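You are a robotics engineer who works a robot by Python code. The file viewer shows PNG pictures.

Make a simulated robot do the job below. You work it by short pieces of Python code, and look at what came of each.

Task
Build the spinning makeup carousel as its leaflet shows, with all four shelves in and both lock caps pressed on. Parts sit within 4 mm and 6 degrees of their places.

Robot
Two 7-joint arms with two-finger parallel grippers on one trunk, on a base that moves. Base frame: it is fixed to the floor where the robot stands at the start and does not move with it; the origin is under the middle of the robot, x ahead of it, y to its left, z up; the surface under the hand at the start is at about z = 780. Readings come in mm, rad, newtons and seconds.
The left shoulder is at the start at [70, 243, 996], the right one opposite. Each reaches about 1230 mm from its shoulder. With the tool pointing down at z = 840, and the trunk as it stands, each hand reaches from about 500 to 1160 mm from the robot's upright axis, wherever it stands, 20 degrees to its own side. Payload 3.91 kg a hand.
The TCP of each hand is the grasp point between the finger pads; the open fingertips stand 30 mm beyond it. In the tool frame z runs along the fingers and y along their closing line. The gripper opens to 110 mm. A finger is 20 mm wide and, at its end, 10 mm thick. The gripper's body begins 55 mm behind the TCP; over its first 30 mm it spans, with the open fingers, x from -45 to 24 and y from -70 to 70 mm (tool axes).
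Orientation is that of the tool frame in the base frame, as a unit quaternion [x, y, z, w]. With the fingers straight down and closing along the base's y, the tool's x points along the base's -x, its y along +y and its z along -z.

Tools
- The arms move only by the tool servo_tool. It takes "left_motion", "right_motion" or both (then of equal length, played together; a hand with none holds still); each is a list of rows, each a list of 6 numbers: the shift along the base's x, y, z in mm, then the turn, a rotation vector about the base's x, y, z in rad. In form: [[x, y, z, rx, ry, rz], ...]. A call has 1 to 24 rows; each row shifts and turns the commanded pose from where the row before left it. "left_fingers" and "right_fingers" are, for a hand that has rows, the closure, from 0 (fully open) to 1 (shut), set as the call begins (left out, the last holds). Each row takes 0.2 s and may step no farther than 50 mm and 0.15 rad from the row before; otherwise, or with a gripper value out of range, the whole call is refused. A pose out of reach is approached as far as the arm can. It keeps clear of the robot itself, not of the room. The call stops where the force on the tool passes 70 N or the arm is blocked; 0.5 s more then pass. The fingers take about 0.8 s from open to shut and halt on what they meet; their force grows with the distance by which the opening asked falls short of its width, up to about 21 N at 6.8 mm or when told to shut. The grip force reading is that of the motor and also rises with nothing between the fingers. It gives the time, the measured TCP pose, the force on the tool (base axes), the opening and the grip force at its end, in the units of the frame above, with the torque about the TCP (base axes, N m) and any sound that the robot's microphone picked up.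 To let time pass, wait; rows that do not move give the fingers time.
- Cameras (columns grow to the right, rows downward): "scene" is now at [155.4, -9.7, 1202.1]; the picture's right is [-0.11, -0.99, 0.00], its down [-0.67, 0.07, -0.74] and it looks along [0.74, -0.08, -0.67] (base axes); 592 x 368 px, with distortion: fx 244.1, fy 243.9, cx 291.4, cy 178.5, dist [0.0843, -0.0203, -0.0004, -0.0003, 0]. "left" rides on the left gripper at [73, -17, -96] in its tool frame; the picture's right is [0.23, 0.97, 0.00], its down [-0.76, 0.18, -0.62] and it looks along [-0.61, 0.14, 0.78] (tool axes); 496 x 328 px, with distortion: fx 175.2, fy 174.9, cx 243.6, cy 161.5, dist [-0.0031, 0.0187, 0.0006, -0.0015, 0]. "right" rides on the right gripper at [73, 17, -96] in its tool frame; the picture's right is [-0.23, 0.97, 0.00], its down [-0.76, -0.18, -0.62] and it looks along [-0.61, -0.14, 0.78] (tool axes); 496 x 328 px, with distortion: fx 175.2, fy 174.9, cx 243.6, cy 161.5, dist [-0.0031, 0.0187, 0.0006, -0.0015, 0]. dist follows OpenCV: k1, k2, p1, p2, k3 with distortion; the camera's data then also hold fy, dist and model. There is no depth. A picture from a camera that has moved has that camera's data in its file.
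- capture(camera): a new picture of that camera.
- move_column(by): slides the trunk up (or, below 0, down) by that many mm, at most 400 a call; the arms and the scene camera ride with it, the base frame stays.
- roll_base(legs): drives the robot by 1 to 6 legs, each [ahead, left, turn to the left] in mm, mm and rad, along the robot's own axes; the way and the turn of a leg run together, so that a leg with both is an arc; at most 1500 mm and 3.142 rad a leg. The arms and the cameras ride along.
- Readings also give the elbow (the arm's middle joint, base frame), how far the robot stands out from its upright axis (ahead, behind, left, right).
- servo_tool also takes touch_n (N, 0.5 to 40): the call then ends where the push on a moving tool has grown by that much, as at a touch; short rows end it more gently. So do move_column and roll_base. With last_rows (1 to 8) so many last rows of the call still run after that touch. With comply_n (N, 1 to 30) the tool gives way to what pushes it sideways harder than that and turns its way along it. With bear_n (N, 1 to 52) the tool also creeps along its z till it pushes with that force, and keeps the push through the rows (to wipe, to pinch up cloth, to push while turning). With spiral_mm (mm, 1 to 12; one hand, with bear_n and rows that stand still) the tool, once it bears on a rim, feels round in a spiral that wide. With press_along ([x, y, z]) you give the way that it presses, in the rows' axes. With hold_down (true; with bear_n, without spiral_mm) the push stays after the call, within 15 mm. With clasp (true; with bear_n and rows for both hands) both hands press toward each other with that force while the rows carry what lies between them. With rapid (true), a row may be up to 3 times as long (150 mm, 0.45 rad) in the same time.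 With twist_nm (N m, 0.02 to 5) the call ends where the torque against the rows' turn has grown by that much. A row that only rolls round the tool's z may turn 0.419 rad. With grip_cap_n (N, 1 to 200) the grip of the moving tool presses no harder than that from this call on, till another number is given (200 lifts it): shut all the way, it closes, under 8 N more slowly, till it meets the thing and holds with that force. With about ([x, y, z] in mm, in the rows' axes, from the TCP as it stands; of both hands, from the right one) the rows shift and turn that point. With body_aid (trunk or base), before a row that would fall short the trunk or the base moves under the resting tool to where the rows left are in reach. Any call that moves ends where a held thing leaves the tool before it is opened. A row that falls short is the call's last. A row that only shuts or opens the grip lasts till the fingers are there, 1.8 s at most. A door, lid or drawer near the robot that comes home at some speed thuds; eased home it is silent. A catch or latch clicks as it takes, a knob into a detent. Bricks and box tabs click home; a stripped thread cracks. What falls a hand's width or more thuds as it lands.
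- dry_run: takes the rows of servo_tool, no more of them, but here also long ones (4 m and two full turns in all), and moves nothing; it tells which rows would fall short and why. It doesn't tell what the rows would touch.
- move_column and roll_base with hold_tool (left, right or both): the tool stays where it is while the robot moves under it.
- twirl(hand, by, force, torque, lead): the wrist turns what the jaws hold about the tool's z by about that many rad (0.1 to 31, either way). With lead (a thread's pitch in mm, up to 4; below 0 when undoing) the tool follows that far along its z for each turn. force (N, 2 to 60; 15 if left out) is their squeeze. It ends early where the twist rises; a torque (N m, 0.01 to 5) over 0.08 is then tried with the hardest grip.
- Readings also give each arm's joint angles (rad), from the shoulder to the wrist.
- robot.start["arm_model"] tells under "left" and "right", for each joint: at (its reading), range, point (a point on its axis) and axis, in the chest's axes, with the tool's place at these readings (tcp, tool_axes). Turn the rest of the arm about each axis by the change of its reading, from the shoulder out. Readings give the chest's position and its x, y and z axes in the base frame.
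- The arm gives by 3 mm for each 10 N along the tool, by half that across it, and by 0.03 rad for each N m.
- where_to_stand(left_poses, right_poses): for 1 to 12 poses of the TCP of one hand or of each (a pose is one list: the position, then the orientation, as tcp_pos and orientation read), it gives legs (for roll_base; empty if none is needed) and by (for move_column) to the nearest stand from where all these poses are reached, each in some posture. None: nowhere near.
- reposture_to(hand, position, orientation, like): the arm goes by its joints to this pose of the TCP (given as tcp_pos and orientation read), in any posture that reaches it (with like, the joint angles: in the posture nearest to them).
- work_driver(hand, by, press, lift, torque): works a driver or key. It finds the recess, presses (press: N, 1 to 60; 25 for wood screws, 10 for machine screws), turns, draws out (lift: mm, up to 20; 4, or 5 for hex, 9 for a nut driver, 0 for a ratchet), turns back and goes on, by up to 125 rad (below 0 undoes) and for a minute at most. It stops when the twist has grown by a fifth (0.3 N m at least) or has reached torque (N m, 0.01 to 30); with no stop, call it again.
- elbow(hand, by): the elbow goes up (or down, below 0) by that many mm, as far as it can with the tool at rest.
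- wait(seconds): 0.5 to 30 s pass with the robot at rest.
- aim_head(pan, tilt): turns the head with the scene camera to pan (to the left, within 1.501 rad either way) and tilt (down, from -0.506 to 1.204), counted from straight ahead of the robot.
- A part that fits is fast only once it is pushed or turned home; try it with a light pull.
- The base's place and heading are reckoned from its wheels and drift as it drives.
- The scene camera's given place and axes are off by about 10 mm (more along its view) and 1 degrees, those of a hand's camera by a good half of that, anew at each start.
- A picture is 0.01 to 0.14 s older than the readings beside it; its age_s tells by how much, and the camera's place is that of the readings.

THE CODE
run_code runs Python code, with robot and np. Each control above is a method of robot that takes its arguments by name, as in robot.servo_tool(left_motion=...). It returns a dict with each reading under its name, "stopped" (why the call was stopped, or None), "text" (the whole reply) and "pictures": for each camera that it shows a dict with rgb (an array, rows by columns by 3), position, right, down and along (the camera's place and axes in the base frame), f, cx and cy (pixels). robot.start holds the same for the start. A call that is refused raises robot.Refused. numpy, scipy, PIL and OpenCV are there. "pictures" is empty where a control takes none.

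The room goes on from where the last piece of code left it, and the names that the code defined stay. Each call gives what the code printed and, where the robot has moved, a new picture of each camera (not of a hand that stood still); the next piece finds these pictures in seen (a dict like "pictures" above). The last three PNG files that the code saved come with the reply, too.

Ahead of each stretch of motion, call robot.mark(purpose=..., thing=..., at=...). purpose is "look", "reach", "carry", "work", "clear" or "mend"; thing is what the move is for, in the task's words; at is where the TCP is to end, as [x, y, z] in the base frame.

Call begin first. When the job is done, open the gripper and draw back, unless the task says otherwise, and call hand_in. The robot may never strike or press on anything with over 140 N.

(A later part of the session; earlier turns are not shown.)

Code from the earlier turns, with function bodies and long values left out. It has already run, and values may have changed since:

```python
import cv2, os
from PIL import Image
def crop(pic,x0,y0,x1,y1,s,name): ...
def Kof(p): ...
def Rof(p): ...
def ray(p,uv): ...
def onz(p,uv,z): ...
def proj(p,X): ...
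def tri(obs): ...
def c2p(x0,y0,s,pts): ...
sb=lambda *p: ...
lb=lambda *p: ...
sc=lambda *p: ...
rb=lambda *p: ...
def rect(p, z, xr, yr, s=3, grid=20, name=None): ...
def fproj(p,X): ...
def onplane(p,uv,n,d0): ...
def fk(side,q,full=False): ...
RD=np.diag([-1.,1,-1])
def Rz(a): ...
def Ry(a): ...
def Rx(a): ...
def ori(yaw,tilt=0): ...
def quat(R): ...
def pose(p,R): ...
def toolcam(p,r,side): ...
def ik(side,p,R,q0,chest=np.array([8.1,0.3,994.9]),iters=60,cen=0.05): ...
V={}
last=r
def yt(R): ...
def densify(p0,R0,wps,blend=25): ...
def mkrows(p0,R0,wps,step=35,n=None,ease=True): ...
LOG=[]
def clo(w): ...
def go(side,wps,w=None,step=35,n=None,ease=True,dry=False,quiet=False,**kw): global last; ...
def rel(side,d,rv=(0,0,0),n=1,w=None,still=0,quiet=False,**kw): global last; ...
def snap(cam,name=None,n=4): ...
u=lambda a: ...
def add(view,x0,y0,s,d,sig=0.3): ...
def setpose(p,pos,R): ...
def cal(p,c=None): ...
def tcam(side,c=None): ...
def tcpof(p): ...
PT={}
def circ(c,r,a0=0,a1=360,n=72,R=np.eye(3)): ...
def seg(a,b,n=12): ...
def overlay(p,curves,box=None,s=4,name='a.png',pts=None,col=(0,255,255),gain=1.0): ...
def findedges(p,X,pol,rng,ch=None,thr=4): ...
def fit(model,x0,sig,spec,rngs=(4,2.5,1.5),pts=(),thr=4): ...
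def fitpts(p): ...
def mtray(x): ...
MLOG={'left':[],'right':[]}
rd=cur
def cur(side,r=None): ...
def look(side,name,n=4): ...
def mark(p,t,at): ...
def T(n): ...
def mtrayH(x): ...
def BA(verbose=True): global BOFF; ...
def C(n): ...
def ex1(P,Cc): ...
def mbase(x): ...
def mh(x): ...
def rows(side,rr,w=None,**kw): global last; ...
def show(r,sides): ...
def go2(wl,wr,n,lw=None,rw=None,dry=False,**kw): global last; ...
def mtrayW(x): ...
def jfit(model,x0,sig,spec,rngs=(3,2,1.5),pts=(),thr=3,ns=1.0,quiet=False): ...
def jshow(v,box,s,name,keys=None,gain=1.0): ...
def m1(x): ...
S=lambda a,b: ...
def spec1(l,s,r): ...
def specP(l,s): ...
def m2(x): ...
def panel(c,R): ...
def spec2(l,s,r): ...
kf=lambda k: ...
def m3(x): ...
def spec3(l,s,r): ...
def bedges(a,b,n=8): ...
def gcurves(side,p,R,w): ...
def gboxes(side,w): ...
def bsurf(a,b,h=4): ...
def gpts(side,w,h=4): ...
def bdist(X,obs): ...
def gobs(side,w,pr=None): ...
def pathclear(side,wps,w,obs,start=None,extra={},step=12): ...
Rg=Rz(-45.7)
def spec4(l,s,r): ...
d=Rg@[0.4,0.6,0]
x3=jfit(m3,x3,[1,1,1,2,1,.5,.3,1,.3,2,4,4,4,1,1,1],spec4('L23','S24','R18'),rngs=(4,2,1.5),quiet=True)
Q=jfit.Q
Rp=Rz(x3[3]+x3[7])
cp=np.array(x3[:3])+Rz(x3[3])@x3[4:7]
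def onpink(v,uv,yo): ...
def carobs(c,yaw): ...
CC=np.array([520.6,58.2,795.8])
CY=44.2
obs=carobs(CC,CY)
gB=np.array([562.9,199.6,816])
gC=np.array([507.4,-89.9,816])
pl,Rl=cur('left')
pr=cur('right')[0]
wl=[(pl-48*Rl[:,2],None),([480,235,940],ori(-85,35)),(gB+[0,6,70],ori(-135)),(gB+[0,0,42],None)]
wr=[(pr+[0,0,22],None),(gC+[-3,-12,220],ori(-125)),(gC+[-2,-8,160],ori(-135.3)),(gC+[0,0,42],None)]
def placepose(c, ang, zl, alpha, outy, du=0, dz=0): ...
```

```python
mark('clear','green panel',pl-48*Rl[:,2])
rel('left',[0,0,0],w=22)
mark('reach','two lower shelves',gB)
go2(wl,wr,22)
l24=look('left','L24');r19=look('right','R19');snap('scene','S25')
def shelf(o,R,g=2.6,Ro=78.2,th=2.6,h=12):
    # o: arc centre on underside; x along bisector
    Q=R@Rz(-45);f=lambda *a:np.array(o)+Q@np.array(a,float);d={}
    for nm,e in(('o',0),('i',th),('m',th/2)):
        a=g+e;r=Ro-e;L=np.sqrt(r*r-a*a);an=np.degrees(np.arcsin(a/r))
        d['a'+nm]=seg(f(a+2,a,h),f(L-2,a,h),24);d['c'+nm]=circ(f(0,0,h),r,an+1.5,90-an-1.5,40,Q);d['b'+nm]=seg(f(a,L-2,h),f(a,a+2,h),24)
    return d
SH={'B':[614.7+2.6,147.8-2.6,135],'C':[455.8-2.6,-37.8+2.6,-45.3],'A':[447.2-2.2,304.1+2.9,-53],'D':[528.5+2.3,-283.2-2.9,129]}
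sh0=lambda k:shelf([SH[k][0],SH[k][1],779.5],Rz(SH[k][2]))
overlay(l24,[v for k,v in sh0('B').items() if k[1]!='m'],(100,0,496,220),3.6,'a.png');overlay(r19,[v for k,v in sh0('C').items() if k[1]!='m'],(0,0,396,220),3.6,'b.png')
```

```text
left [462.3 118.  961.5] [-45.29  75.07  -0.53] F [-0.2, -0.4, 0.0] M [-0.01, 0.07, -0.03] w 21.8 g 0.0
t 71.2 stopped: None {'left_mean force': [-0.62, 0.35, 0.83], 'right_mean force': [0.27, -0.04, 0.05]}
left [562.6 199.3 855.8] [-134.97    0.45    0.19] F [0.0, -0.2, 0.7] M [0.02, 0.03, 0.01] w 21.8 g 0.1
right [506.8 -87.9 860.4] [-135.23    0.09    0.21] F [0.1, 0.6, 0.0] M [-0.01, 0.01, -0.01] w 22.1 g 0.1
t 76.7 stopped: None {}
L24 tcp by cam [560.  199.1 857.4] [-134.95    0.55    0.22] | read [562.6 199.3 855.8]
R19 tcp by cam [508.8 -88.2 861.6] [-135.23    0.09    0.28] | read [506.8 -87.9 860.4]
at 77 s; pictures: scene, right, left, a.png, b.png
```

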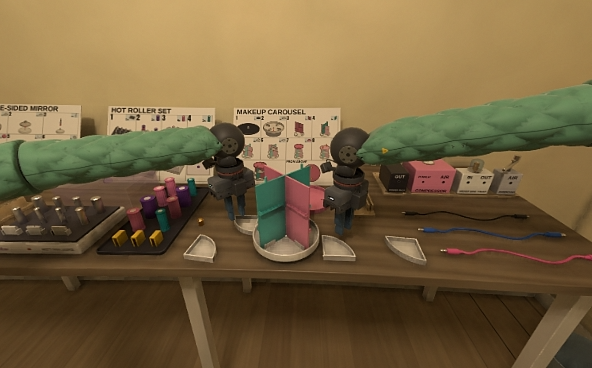

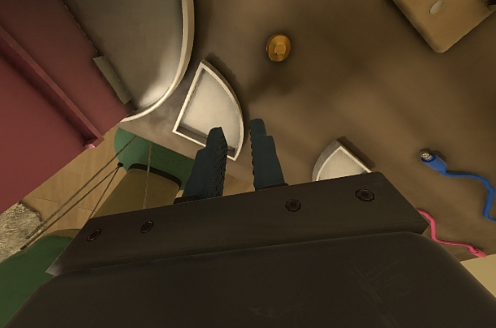

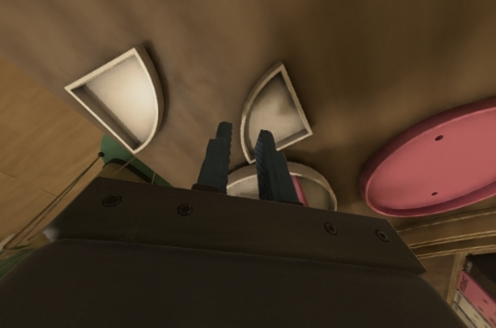

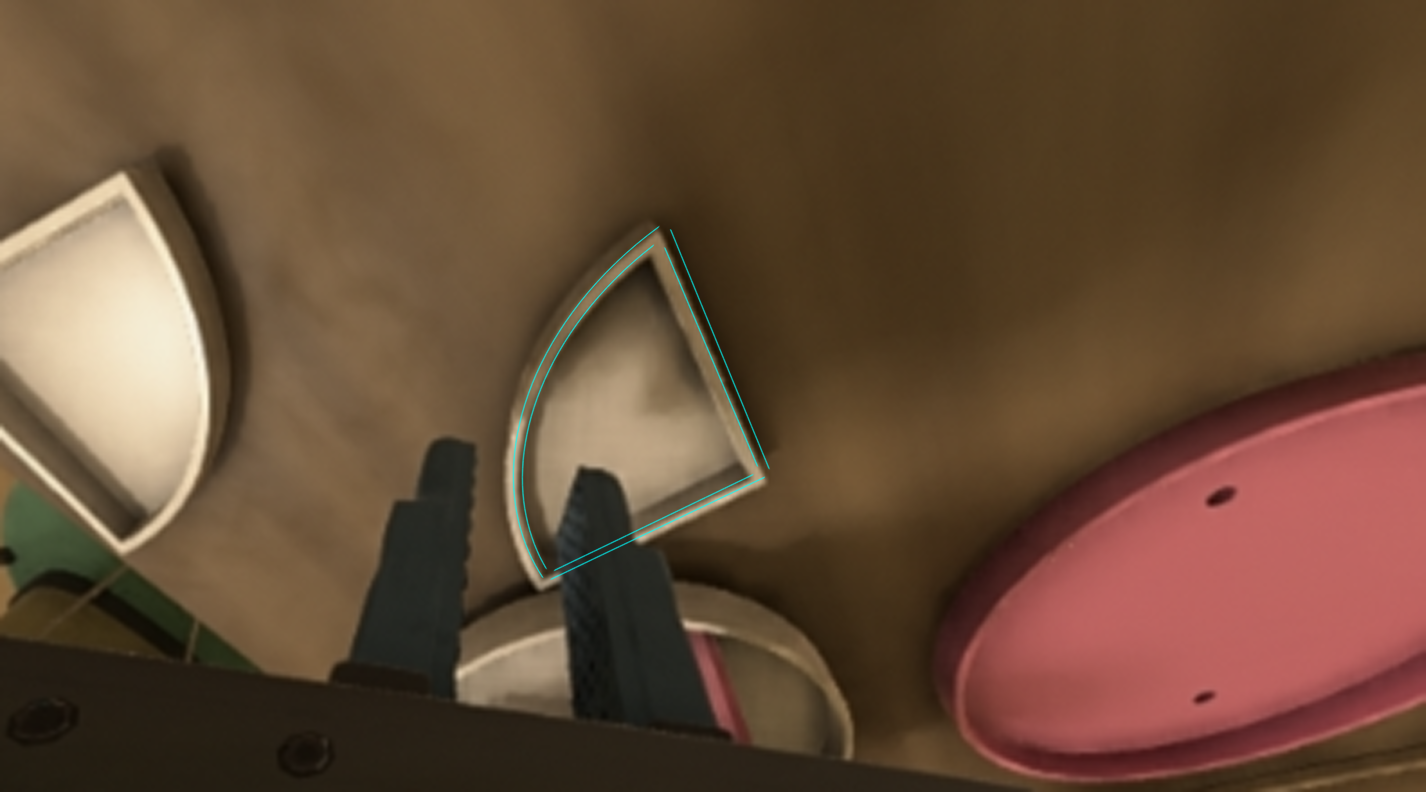

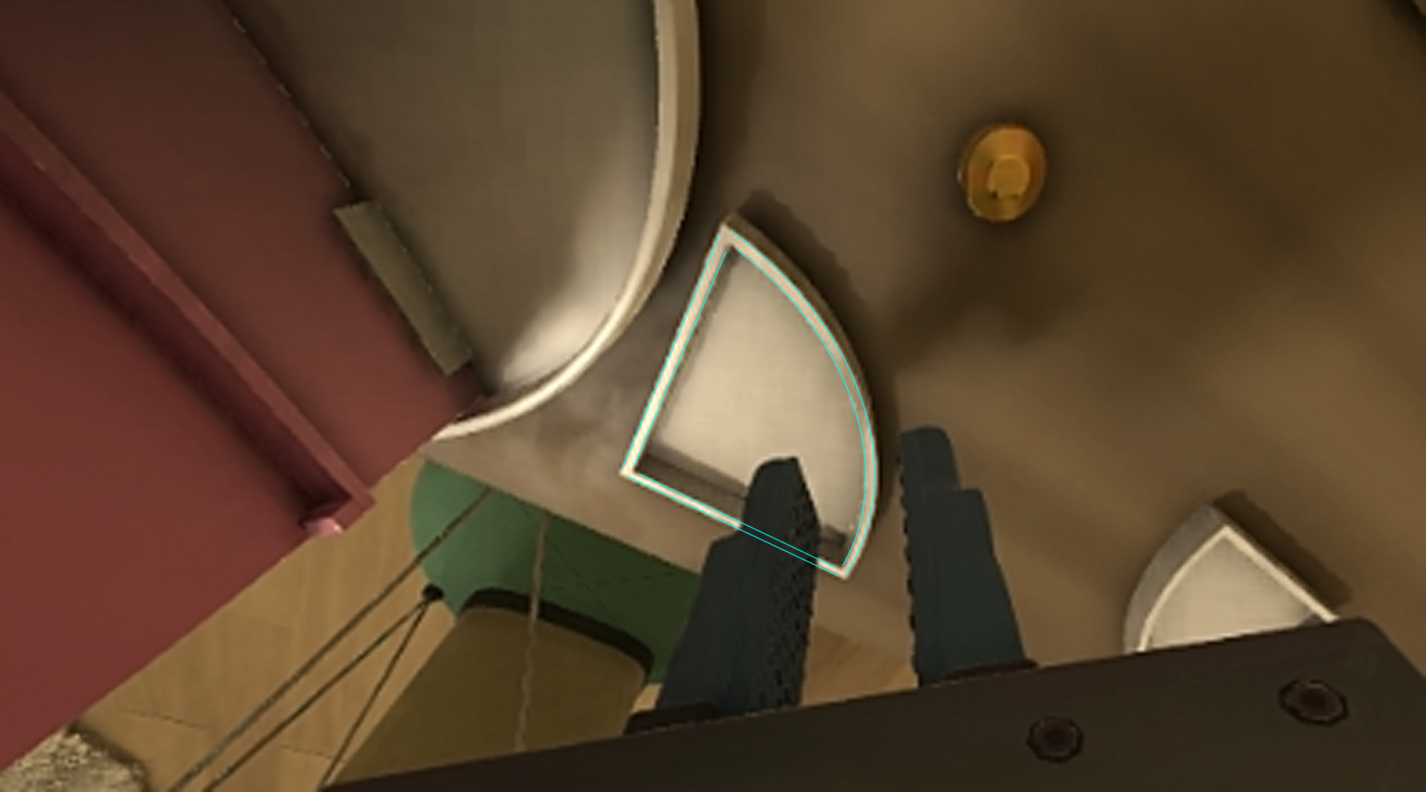

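```python
add('L24',100,0,3.6,{'shB_1':(662,229),'shB_apex':(766,482),'shB_2':(541,589),'shA_far':(124,171),'shA_2':(124,555),'tophL':(1221,496),'tophR':(1204,697)})
add('R19',0,0,3.6,{'shC_1':(724,224),'shC_apex':(619,474),'shC_2':(845,579),'shD_1':(1225,524)})
add('R7',130,0,6,{'tophR':(69,878),'tophL':(380,1003),'shC_1':(278,306),'shB_1':(930,981)})
add('R18',140,0,6,{'tophL':(1126,777),'tophR':(919,984),'shB_apex':(1088,335),'shB_2':(858,136)})
add('R4',60,0,5,{'tophR':(1213,348),'lcapA':(1340,718),'lcapB':(1379,836),'pegnear':(166,570),'rackNR':(520,77)})
add('R9',150,0,6,{'tophR':(1057,336),'lcapA':(1168,742),'lcapB':(1216,860),'pegnear':(434,375),'screw':(552,53),'greennear':(364,50)})
BA(False)
print({k:PT[k].round(1) for k in PT if k[:2] in('sh','to','pe')})
def ms(x): return shelf(x[:3],Rz(x[3]),2.6,x[4],x[5])
def sspec(p): return [(p,k+'o',-1) for k in 'abc']+[(p,k+'i',1) for k in 'abc']
XS={}
for k,v in(('B','L24'),('C','R19'),('A','L24')):
    p=cal(V[v]);XS[k]=fit(ms,[SH[k][0],SH[k][1],779.5,SH[k][2],78.2,2.6],[5,5,.01,5,2,1],sspec(p),rngs=(4,2,1.5))
for s in('left','right'):print(s,np.mean(MLOG[s],0),np.std(MLOG[s],0))
```

```text
{'scene': array([-4.029,  1.706,  1.166, -2.838, -2.217, 11.751]), 'left': array([-0.908,  0.815,  0.512,  3.199,  6.407,  2.767]), 'right': array([ 3.077,  2.498,  0.771, -0.723,  6.571,  5.665])} [ 2.561 -0.476  2.486] 
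sd [1.453 1.457 1.031 2.124 2.132 1.524 0.346 0.405 0.631 1.654 1.382 1.348 0.407 0.473 0.621 2.158 1.742 1.442 0.684 1.05  1.321]
L0 rms 0.3 [ 0.4  0.2 -0.8  1.1 -0.  -0.7] [('rackNL', array([-1.1,  0.5]))]
L1 rms 0.29 [-0.4  0.6 -0.4 -1.  -0.4 -1.2] [('shA_2', array([-0.9,  0. ]))]
L11 rms 0.3 [-0.4  0.1  0.  -0.8  0.9  1.1] []
L2 rms 0.05 [-0.3 -0.4  0.5  0.2 -0.4 -0.3] []
L24 rms 0.16 [ 0.3 -1.  -0.4  0.6  0.9  1.4] []
L3 rms 0.02 [-0.3  0.1  0.3 -0.  -0.3  0.1] []
L4 rms 0.01 [ 0.2  0.  -0.2 -0.   0.2  0. ] []
L6 rms 0.1 [-0.1 -0.5 -0.   0.6 -0.4 -0.3] []
L7 rms 0.51 [ 0.1 -0.1  0.2  0.2 -0.4  0.3] [('tophL', array([-0.9, -0.2]))]
R0 rms 0.21 [-0.1  0.5  0.3 -1.  -0.3  1.2] []
R1 rms 0.24 [ 1.1  0.4  0.1 -0.9  1.   0.2] []
R18 rms 0.25 [-0.3  0.5  0.2 -1.2 -0.8  0.4] []
R19 rms 0.07 [-0.3 -0.1  0.2  0.1 -0.1  0. ] []
R3 rms 0.28 [ 0.7 -0.6  0.1  1.7  0.1 -1.2] []
R4 rms 0.05 [-0.6 -0.  -0.6  0.3 -0.6 -0.1] []
R7 rms 0.13 [-0.2 -0.1 -0.2  0.4  0.2 -0.1] []
R9 rms 0.14 [-0.4 -0.5 -0.2  0.8  0.8 -0.4] []
S0 rms 0.33 [ 0.1  0.  -0.1  0.  -0.1  0.6] [('shB_1', array([0.8, 0.4])), ('shA_2', array([-1.1,  0.1])), ('pinkslot', array([0.9, 0.1]))]
S1 rms 0.26 [-0.1  0.   0.1 -0.1  0.1 -0.4] [('shB_1', array([ 0.8, -0.3]))]
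T0 [0.5 0.4] T1 [0.7 0.6] T2 [-0.1 -0.3] T3 [-0.9 -0.3] T4 [1.  0.9] T5 [0.  0.3] T6 [0.2 1.1] T7 [-0.3 -0.8] T8 [0.7 0.9] T9 [-0.7  0.5] T10 [-1.7 -0.4] T11 [ 1.4 -0.8] 
{'pegfar': array([ 787.9, -189.6,  979.2]), 'pegnear': array([ 678.8, -189.4,  979.1]), 'shA_2': array([435.9, 228.5, 792.8]), 'shA_apex': array([446.6, 303.9, 793. ]), 'shA_far': array([522.1, 292.8, 793. ]), 'shB_1': array([614.1, 223.9, 793. ]), 'shB_2': array([537.8, 147.9, 792.5]), 'shB_apex': array([614. , 147.9, 792.8]), 'shC_1': array([531.8, -37.8, 792.7]), 'shC_2': array([ 456.2, -113.4,  793. ]), 'shC_apex': array([455.8, -37.3, 792.7]), 'shD_1': array([ 537. , -205.1,  792.6]), 'shD_2': array([ 453.3, -274.1,  792.9]), 'shD_apex': array([ 528.2, -282.4,  792.8]), 'tophL': array([731.6,  60.6, 782.6]), 'tophR': array([732. , -49.7, 782.6])}
fit [615.3  143.26 779.5  135.15  79.8    3.47] sd [0.09 0.09 0.01 0.1  0.11 0.07]
   [('ao', 24, -0.29, 0.29), ('bo', 15, 0.1, 0.1), ('co', 39, 0.12, 0.21), ('ai', 24, 0.39, 0.39), ('bi', 14, -0.11, 0.11), ('ci', 40, -0.2, 0.2)]
fit [452.46 -34.93 779.5  -44.81  79.28   2.93] sd [0.08 0.07 0.01 0.08 0.09 0.06]
   [('ao', 20, 0.1, 0.1), ('bo', 24, 0.01, 0.1), ('co', 40, -0.05, 0.1), ('ai', 17, -0.1, 0.1), ('bi', 24, -0.1, 0.1), ('ci', 39, 0.1, 0.2)]
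fit [441.58 306.93 779.5  -53.5   79.29   2.8 ] sd [0.07 0.05 0.01 0.06 0.07 0.05]
   [('ao', 24, -0.11, 0.11), ('bo', 24, 0.0, 0.01), ('co', 40, 0.0, 0.09), ('ai', 24, 0.05, 0.1), ('bi', 23, 0.01, 0.11), ('ci', 40, -0.09, 0.25)]
left [ 72.369 -17.337 -96.087  -0.567  -0.449   1.287] [0.936 0.583 0.641 0.002 0.001 0.001]
right [ 71.08   17.721 -95.24   -0.477  -0.603   1.723] [1.152 1.281 1.    0.001 0.002 0.002]
at 77 s; pictures: none, as the robot has not moved
```

```python
def ms(x): return shelf(x[:3],Rz(x[3]),2.6,78.6,2.8)
for k,v in(('B','L24'),('C','R19')):
    XS[k]=fit(ms,[XS[k][0],XS[k][1],780.8,XS[k][3]],[5,5,1,5],sspec(cal(V[v])),rngs=(3,2,1.5))
gB=np.r_[XS['B'][:2],817]+77*u(XS['B'][3]);gC=np.r_[XS['C'][:2],817]+77*u(XS['C'][3]);print(gB,gC)
go2([(gB+[0,0,20],ori(XS['B'][3]+90)),(gB,None)],[(gC+[0,0,20],ori(XS['C'][3]-90)),(gC,None)],6,lw=17,rw=17)
look('left','L25');look('right','R20')
def msH(x): return shelf(x[:3],Rz(x[3])@Ry(x[4])@Rx(x[5]),2.6,78.6,2.8)
HS={}
for s,v,x0 in(('left','L25',[0,77,-36,-90,0,0]),('right','R20',[0,-77,-36,90,0,0])):
    t=T(v);HS[s]=fit(msH,x0,[5,5,5,5,.3,.3],sspec(t),rngs=(5,3,1.5));overlay(t,[c for k,c in msH(HS[s]).items() if k[1]!='m'],(100,0,400,220),4,s+'.png',fitpts(t))
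```

```text
fit [615.13 144.54 781.06 134.98] sd [0.08 0.1  0.18 0.1 ]
   [('ao', 24, -0.18, 0.18), ('bo', 15, -0.09, 0.09), ('co', 38, -0.2, 0.2), ('ai', 23, 1.22, 1.22), ('bi', 14, 0.21, 0.21), ('ci', 40, 0.19, 0.19)]
fit [453.4  -35.09 780.8  -44.81] sd [0.08 0.06 0.17 0.08]
   [('ao', 20, 0.1, 0.1), ('bo', 24, 0.01, 0.09), ('co', 40, -0.11, 0.11), ('ai', 17, -0.1, 0.1), ('bi', 24, 0.01, 0.1), ('ci', 39, 0.09, 0.19)]
[560.703 199.011 817.   ] [508.026 -89.362 817.   ]
left [561.6 201.4 815.8] [-134.97   -0.49   -0.29] F [0.8, -0.1, -0.3] M [0.0, 0.04, 0.0] w 16.6 g 0.0
right [507.1 -88.5 815.3] [-134.97    0.12   -0.3 ] F [0.4, 0.1, 0.4] M [-0.03, 0.02, 0.0] w 16.6 g 0.1
t 78.4 stopped: None {}
L25 tcp by cam [560.4 199.5 817.4] [-134.96   -0.4    -0.29] | read [561.6 201.4 815.8]
R20 tcp by cam [508.3 -88.5 815.7] [-135.02    0.07   -0.21] | read [507.1 -88.5 815.3]
fit [ -0.23  77.76 -35.71 -90.01  -0.18   0.19] sd [0.17 0.09 0.17 0.12 0.19 0.22]
   [('ao', 24, -0.03, 0.11), ('bo', 14, -0.1, 0.1), ('co', 38, -0.13, 0.19), ('ai', 4, 0.71, 0.71), ('bi', 13, 0.1, 0.1), ('ci', 40, 0.17, 0.17)]
fit [  0.26 -77.34 -35.25  90.27  -0.25  -0.06] sd [0.16 0.09 0.16 0.1  0.18 0.21]
   [('ao', 16, 0.14, 0.18), ('bo', 24, 0.19, 0.19), ('co', 39, -0.06, 0.13), ('ai', 16, -0.11, 0.15), ('bi', 24, -0.25, 0.25), ('ci', 31, 0.07, 0.17)]
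at 78 s; pictures: scene, right, left, left.png, right.png
```

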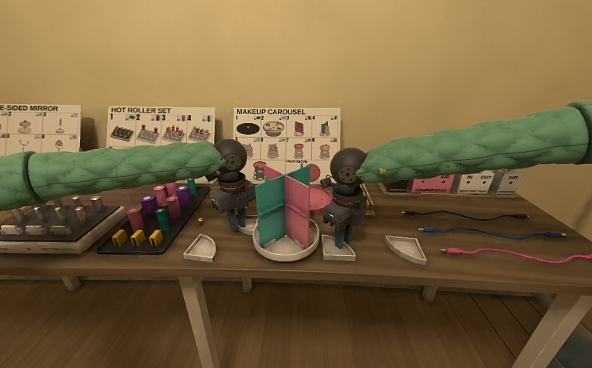

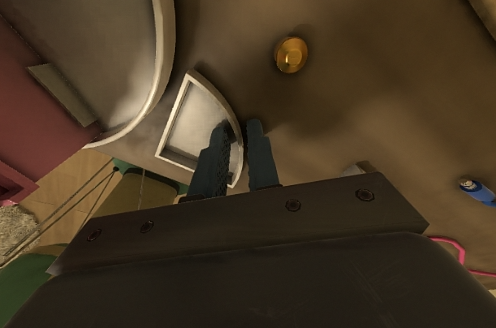

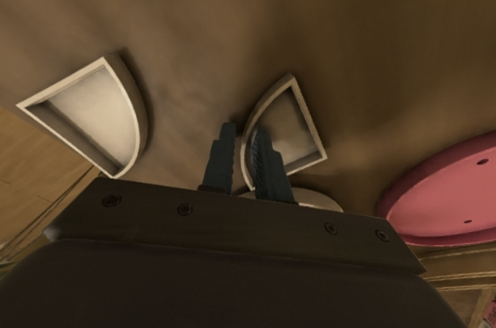

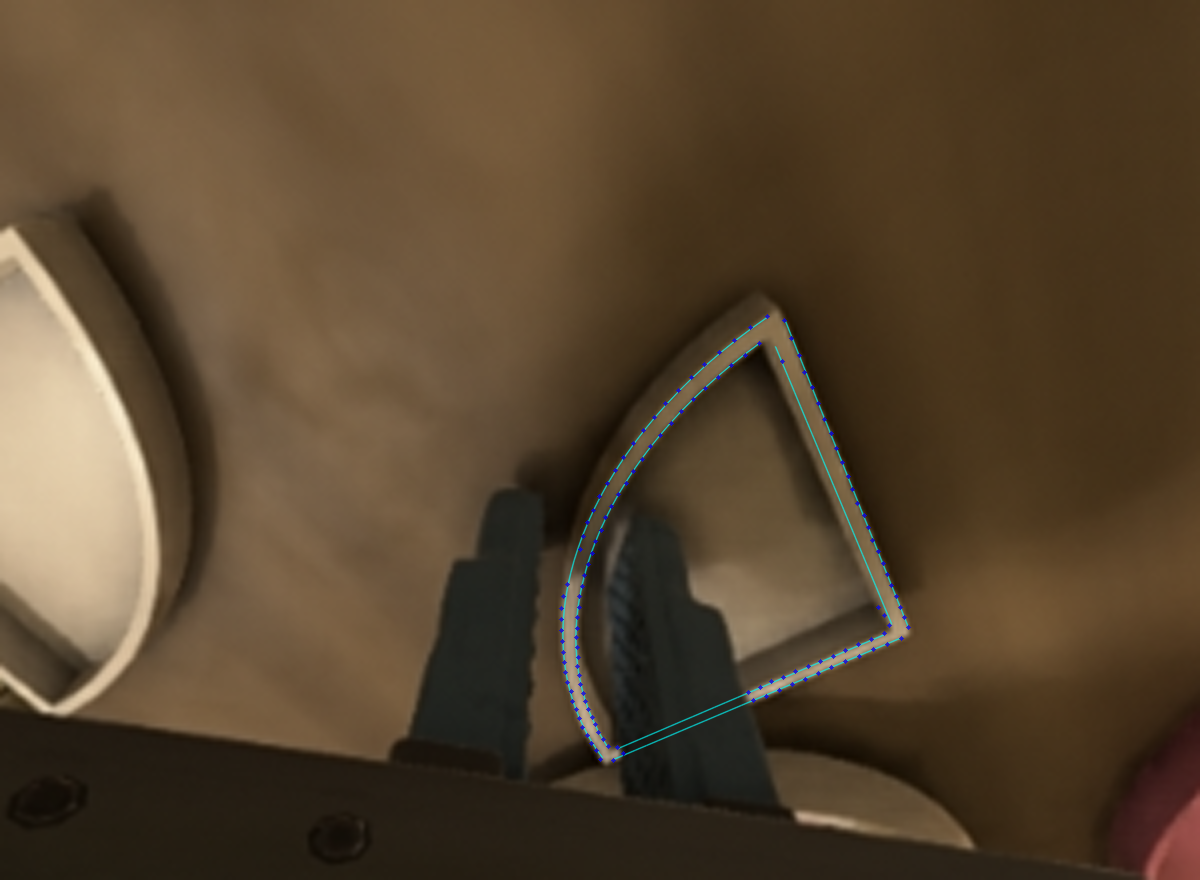

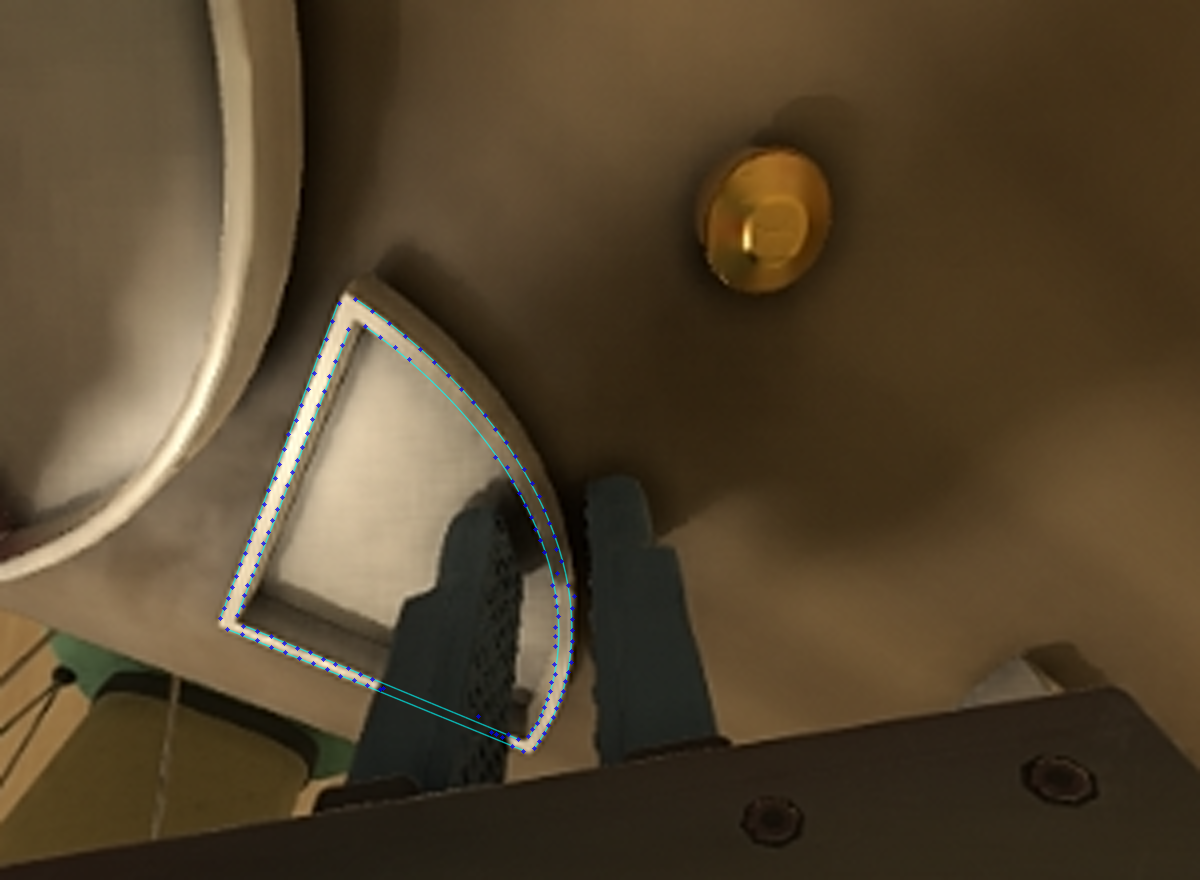

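```python
def rows2(lr,rr,lw=None,rw=None,**kw):
    global last
    f=lambda rr:[list(map(float,list(r)+[0]*(6-len(r)))) for r in rr]
    a={'left_motion':f(lr),'right_motion':f(rr)}
    if lw is not None:a['left_fingers']=clo(lw)
    if rw is not None:a['right_fingers']=clo(rw)
    last=robot.servo_tool(**a,**kw);LOG.append({k:v for k,v in last.items() if k!='pictures'});show(last,['left','right'])
rows2([[0,0,0]],[[0,0,0]],0,0)
mark('carry','two lower shelves',[521.7,139.8,890.7])
rows2([[0,4,2],[0,4,8],[0,3,15],[0,2,15],[0,0,8]],[[0,-3,2],[0,-3,8],[0,-2,15],[0,-1,15],[0,0,8]])
look('left','L26');look('right','R21');snap('scene','S26')
for s,v in(('left','L26'),('right','R21')):
    t=T(v);HS[s]=fit(msH,HS[s],[5,5,5,5,5,5],sspec(t),rngs=(5,3,1.5));overlay(t,[c for k,c in msH(HS[s]).items() if k[1]!='m'],(100,0,400,220),4,s+'.png',fitpts(t))
```

```text
left [561.6 201.7 815.3] [-134.87   -0.28   -0.38] F [-1.0, -0.5, -0.1] M [0.03, 0.01, -0.04] w 2.0 g 21.9
right [507.2 -89.  815. ] [-134.97    0.12   -0.3 ] F [-0.4, 0.1, -0.8] M [0.0, -0.01, 0.02] w 1.7 g 21.2
t 79.0 stopped: None {'left_mean force': [-0.12, -0.05, 0.03], 'right_mean force': [-0.25, 0.14, 0.66]}
left [561.9 214.4 863.8] [-134.87   -0.28   -0.38] F [-0.7, 0.6, 0.6] M [0.01, -0.02, 0.0] w 2.0 g 21.1
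right [507.5 -98.1 864.1] [-134.97    0.12   -0.3 ] F [0.7, -0.4, 0.4] M [0.0, 0.03, -0.02] w 1.7 g 20.8
t 80.4 stopped: None {}
L26 tcp by cam [561.3 213.  863.3] [-135.03   -0.41   -0.26] | read [561.9 214.4 863.8]
R21 tcp by cam [508.2 -97.8 864.3] [-135.11    0.15   -0.23] | read [507.5 -98.1 864.1]
fit [  2.73  79.64 -37.97 -88.72   4.29   2.51] sd [0.47 0.28 0.38 0.2  0.47 0.7 ]
   [('ao', 14, -0.79, 0.79), ('bo', 15, -0.01, 0.1), ('co', 11, -0.2, 0.29), ('ai', 24, 0.52, 0.52), ('bi', 16, -0.0, 0.09), ('ci', 28, 0.12, 0.32)]
fit [  3.31 -81.2  -37.66  90.81   5.04  -5.04] sd [0.37 0.3  0.34 0.13 0.55 0.74]
   [('ao', 15, 0.1, 0.2), ('bo', 24, 0.01, 0.05), ('co', 21, -0.01, 0.19), ('ai', 16, -0.24, 0.29), ('bi', 24, -0.01, 0.1), ('ci', 28, 0.13, 0.49)]
at 80 s; pictures: scene, right, left, left.png, right.png
```

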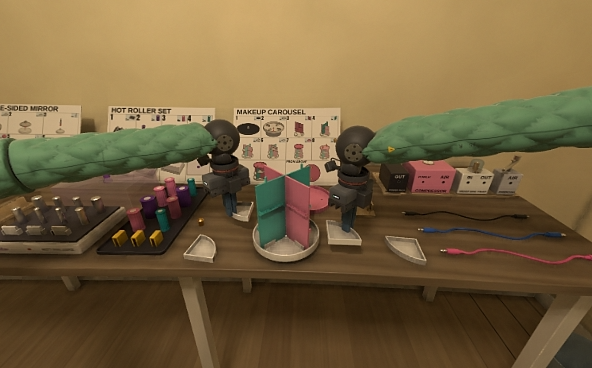

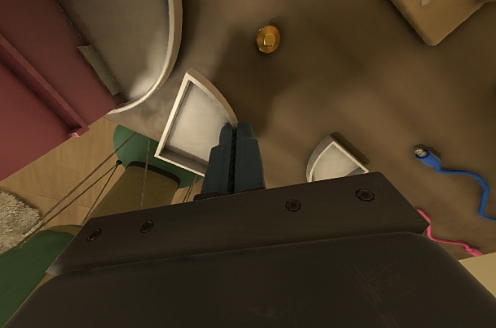

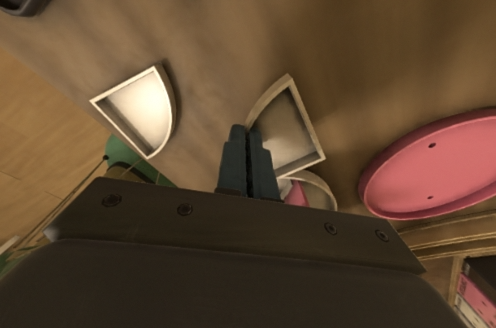

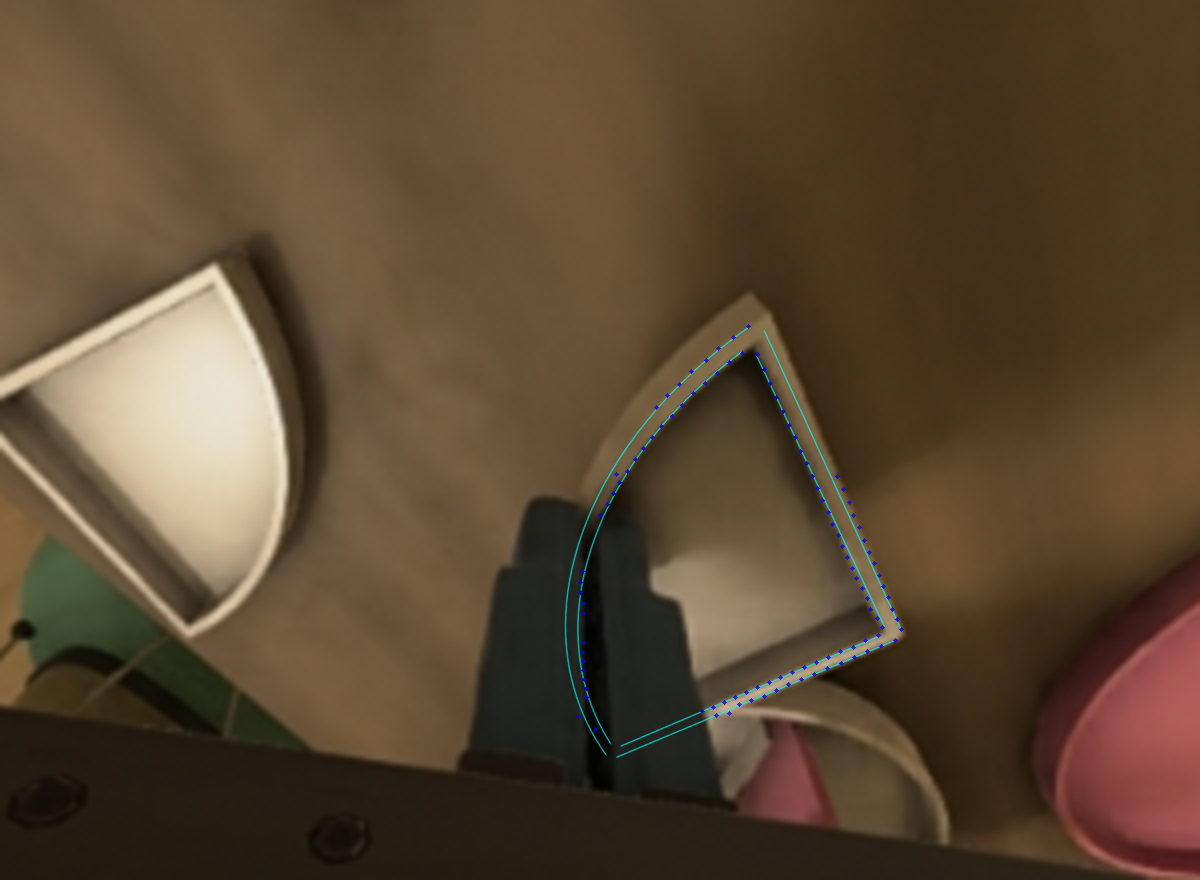

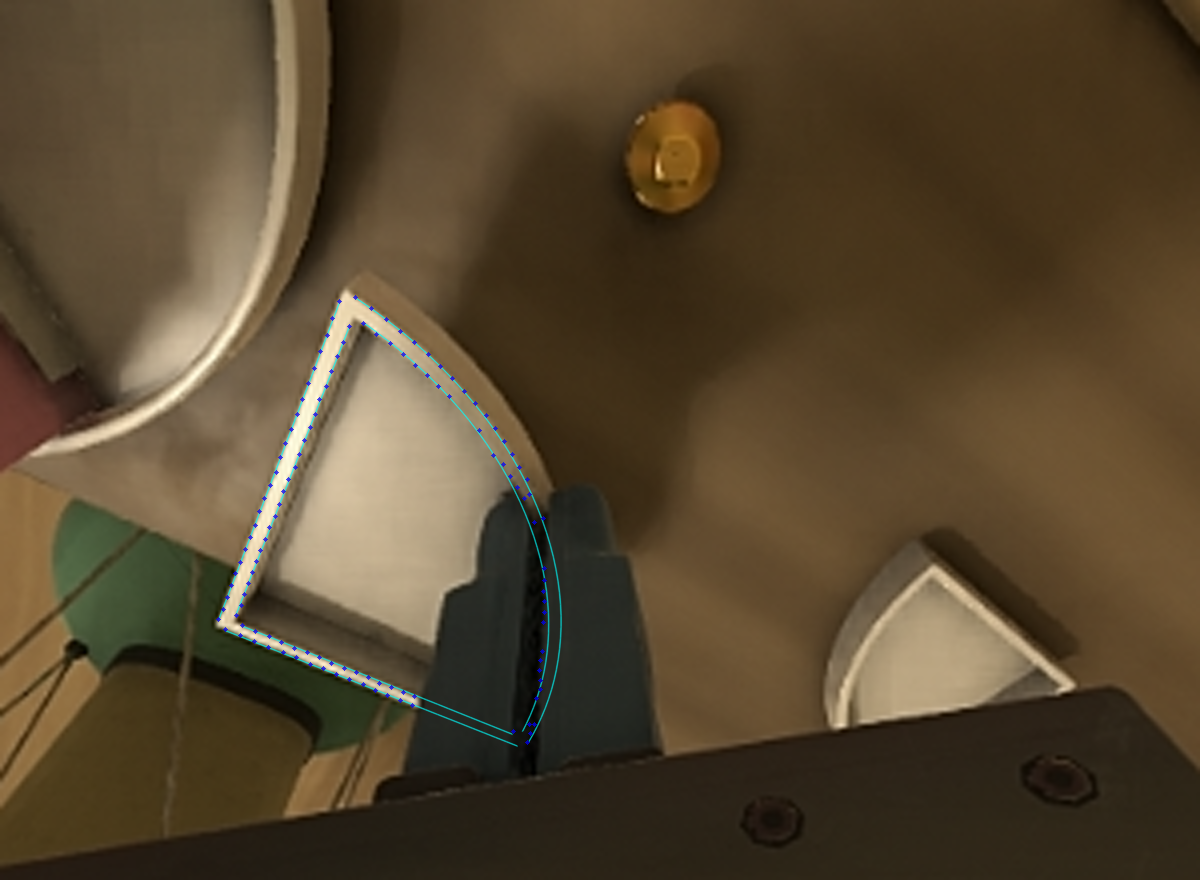

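```python
def fmask(n):
    p=V[n];s=p['cam'];B=gboxes(s,p['rd'][s+'_gripper_width']);t=tcam(s);p['mask']=[]
    for k in('f1','f2','F1','F2'):
        a,b=B[k];uv=fproj(t,np.concatenate(bedges(np.array(a)-1.5,np.array(b)+1.5)));p['mask'].append(cv2.convexHull(uv.astype(np.float32)).reshape(-1,2))
_look=look
def look(side,name,n=4):
    _look(side,name,n);fmask(name);return C(name)
def shH(x):
    R=Rz(x[3])@Ry(x[4])@Rx(x[5]);return np.array(x[:3])-R@[77,0,0],R
def msH(x): return shelf(*shH(x),2.6,78.6,2.8)
def sspec(p): return [(p,k+'o',-1) for k in 'abc']+[(p,k+'i',1) for k in 'bc']
for s,v,x0 in(('left','L26',[-0.2,0,-35.5,-90,0,0]),('right','R21',[0,0,-35,90,0,0])):
    fmask(v);t=T(v);HS[s]=fit(msH,x0,[1,.4,.3,5,3,.3],sspec(t),rngs=(3,2,1.5));overlay(t,[c for k,c in msH(HS[s]).items() if k[1]!='m'],(100,0,400,220),4,s+'.png',fitpts(t))
def shpts(s):
    o,R=shH(HS[s]);return {'shelf':np.concatenate([c for h in(0,12) for k,c in shelf(o,R,h=h).items() if k[1]=='o'])@RD}
def place(s,ang,zl,alpha,du=0,dz=0,c=None):
    c=CC if c is None else c
    Rs=Rz(ang)@Ry(alpha);o=np.array(c)+Rz(ang)@[57+du,0,zl+dz]-Rs@[57,0,0]
    oh,Rh=shH(HS[s]);R=Rs@Rh.T;return o-R@oh,R@RD
AL,AR=CY+45,CY-135
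wl=[place('left',AL,62,8,55,12),place('left',AL,62,8,7,12)];wr=[place('right',AR,62,8,55,12),place('right',AR,62,8,7,12)]
pathclear('left',wl,2,obs,extra=shpts('left'));pathclear('right',wr,2,obs,extra=shpts('right'));go2(wl,wr,14,dry=True)
```

```text
fit [  0.7   -0.43 -35.55 -89.89   0.03   0.1 ] sd [0.12 0.12 0.28 0.12 0.23 0.25]
   [('ao', 24, -0.0, 0.01), ('bo', 13, -0.11, 0.11), ('co', 8, -0.19, 0.19), ('bi', 13, 0.11, 0.11), ('ci', 13, 0.1, 0.1)]
fit [ -0.16  -0.4  -34.99  90.2    0.03  -0.18] sd [0.1  0.12 0.28 0.09 0.24 0.25]
   [('ao', 13, -0.08, 0.09), ('bo', 24, 0.15, 0.15), ('co', 14, 0.05, 0.1), ('bi', 24, -0.11, 0.11), ('ci', 10, -0.1, 0.1)]
clear [23.1, 24.4, 25.6, 26.9, 28.3, 29.7, 28.0, 25.2, 22.3, 19.3, 17.0, 15.2, 14.6, 15.0, 16.5, 18.3, 20.3, 22.5, 25.0, 27.6, 30.1, 32.0, 33.6, 34.4, 26.2, 18.1, 10.5, 5.6] (5.6, 'pan1', 'shelf')
clear [24.9, 25.8, 26.7, 27.8, 29.0, 28.4, 26.4, 24.9, 23.8, 23.2, 22.4, 22.3, 22.8, 23.4, 24.1, 25.0, 26.1, 27.5, 29.1, 30.8, 32.7, 33.7, 34.4, 34.4, 26.2, 18.0, 10.5, 5.6] (5.6, 'pan3', 'shelf')
every row is in reach
at 80 s; pictures: scene, left.png, right.png
```

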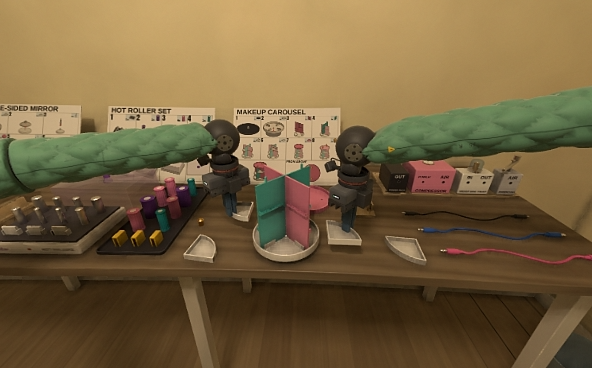

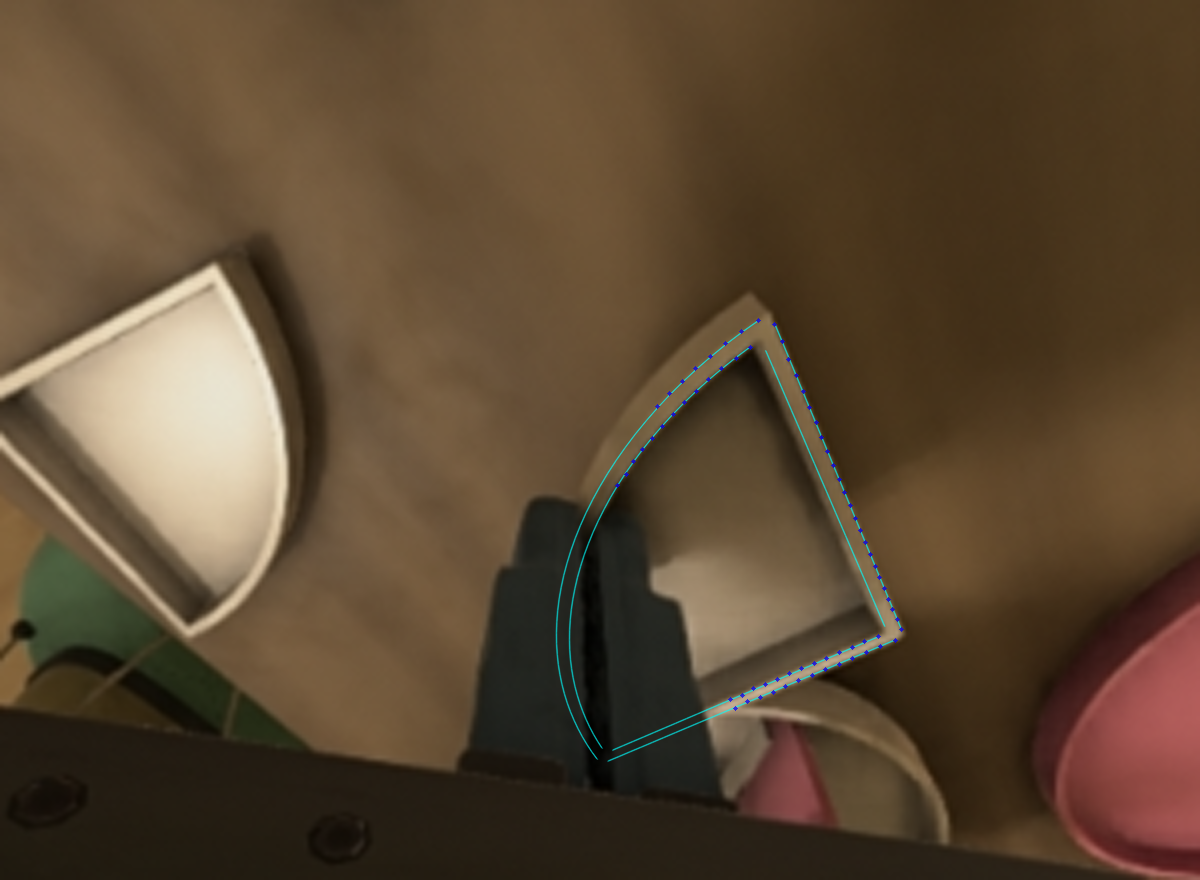

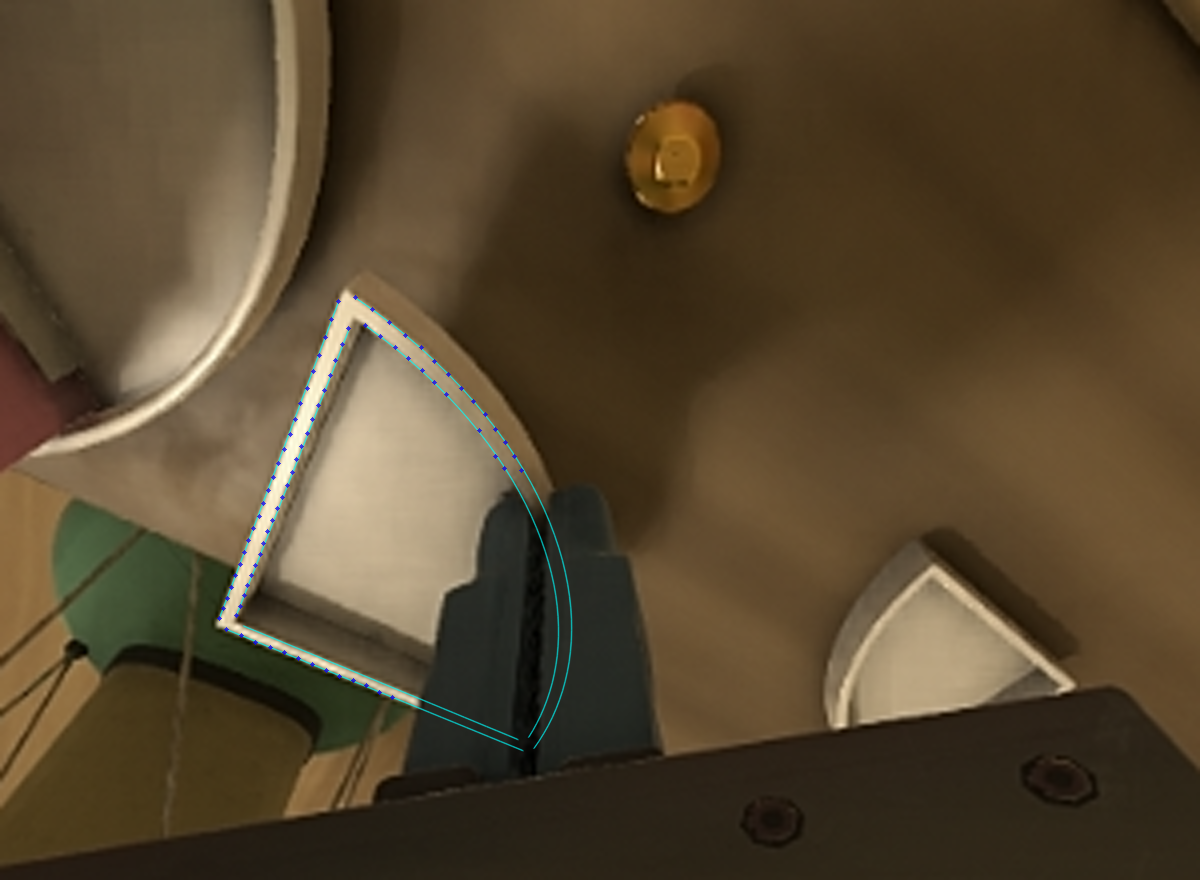

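```python
wl[1]=place('left',AL,62,8,8,12);wr[1]=place('right',AR,62,8,8,12)
go2(wl,wr,17)
l27=look('left','L27');r22=look('right','R22');snap('scene','S27')
def bay(c,ang,zl,pre='',Rt=np.eye(3)):
    # bay around bisector ang; wall A along ang-45, wall B along ang+45
    d={};Q=Rt@Rz(ang-45)
    for nm in 'AB':
        f=(lambda x,y,z:np.array(c)+Q@[x,y,z]) if nm=='A' else (lambda x,y,z:np.array(c)+Q@[y,x,z])
        d[nm+'top']=seg(f(6,2,180),f(80,2,180),24);d[nm+'topo']=seg(f(6,-2,180),f(80,-2,180),24)
        d[nm+'end']=seg(f(82,2,16),f(82,2,178),40);d[nm+'endo']=seg(f(82,-2,16),f(82,-2,178),40)
        d[nm+'led']=seg(f(15,8,zl),f(78,8,zl),20);d[nm+'ledi']=seg(f(15,2,zl),f(78,2,zl),20)
        d[nm+'lip']=np.array([f(79,2,zl+6),f(82,2,zl+6),f(82,8,zl+6),f(79,8,zl+6),f(79,2,zl+6),f(79,2,zl),f(79,8,zl),f(79,8,zl+6)])
        d[nm+'lipc']=np.array([f(80.5,5,zl+6)])
    d['cor']=seg(f(2,2,2),f(2,2,178),45)
    d['rim']=circ(np.array(c)+[0,0,14],88.1,0,90,40,Q);d['rimi']=circ(np.array(c)+[0,0,14],84.9,0,90,40,Q)
    return {pre+k:v for k,v in d.items()}
overlay(l27,bay(CC,AL,62).values(),(200,0,496,300),4,'a.png',gain=1.3);overlay(r22,bay(CC,AR,62).values(),(0,0,296,300),4,'b.png',gain=1.3);crop(V['S27'],200,100,370,270,6,'c.png')
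```

```text
left [523.7 147.3 902.6] [179.43  -0.04   8.26] F [0.2, 0.2, -0.3] M [0.02, 0.02, -0.03] w 2.0 g 21.1
right [516.2 -32.  901.2] [179.52  -0.31  -8.03] F [-0.4, -0.3, -1.0] M [-0.03, 0.02, -0.05] w 1.7 g 21.2
t 84.3 stopped: None {}
L27 tcp by cam [522.5 146.  903.9] [179.27  -0.07   8.23] | read [523.7 147.3 902.6]
R22 tcp by cam [518.2 -32.1 901.6] [179.39  -0.38  -8.07] | read [516.2 -32.  901.2]
at 84 s; pictures: scene, right, left, a.png, b.png, c.png
```

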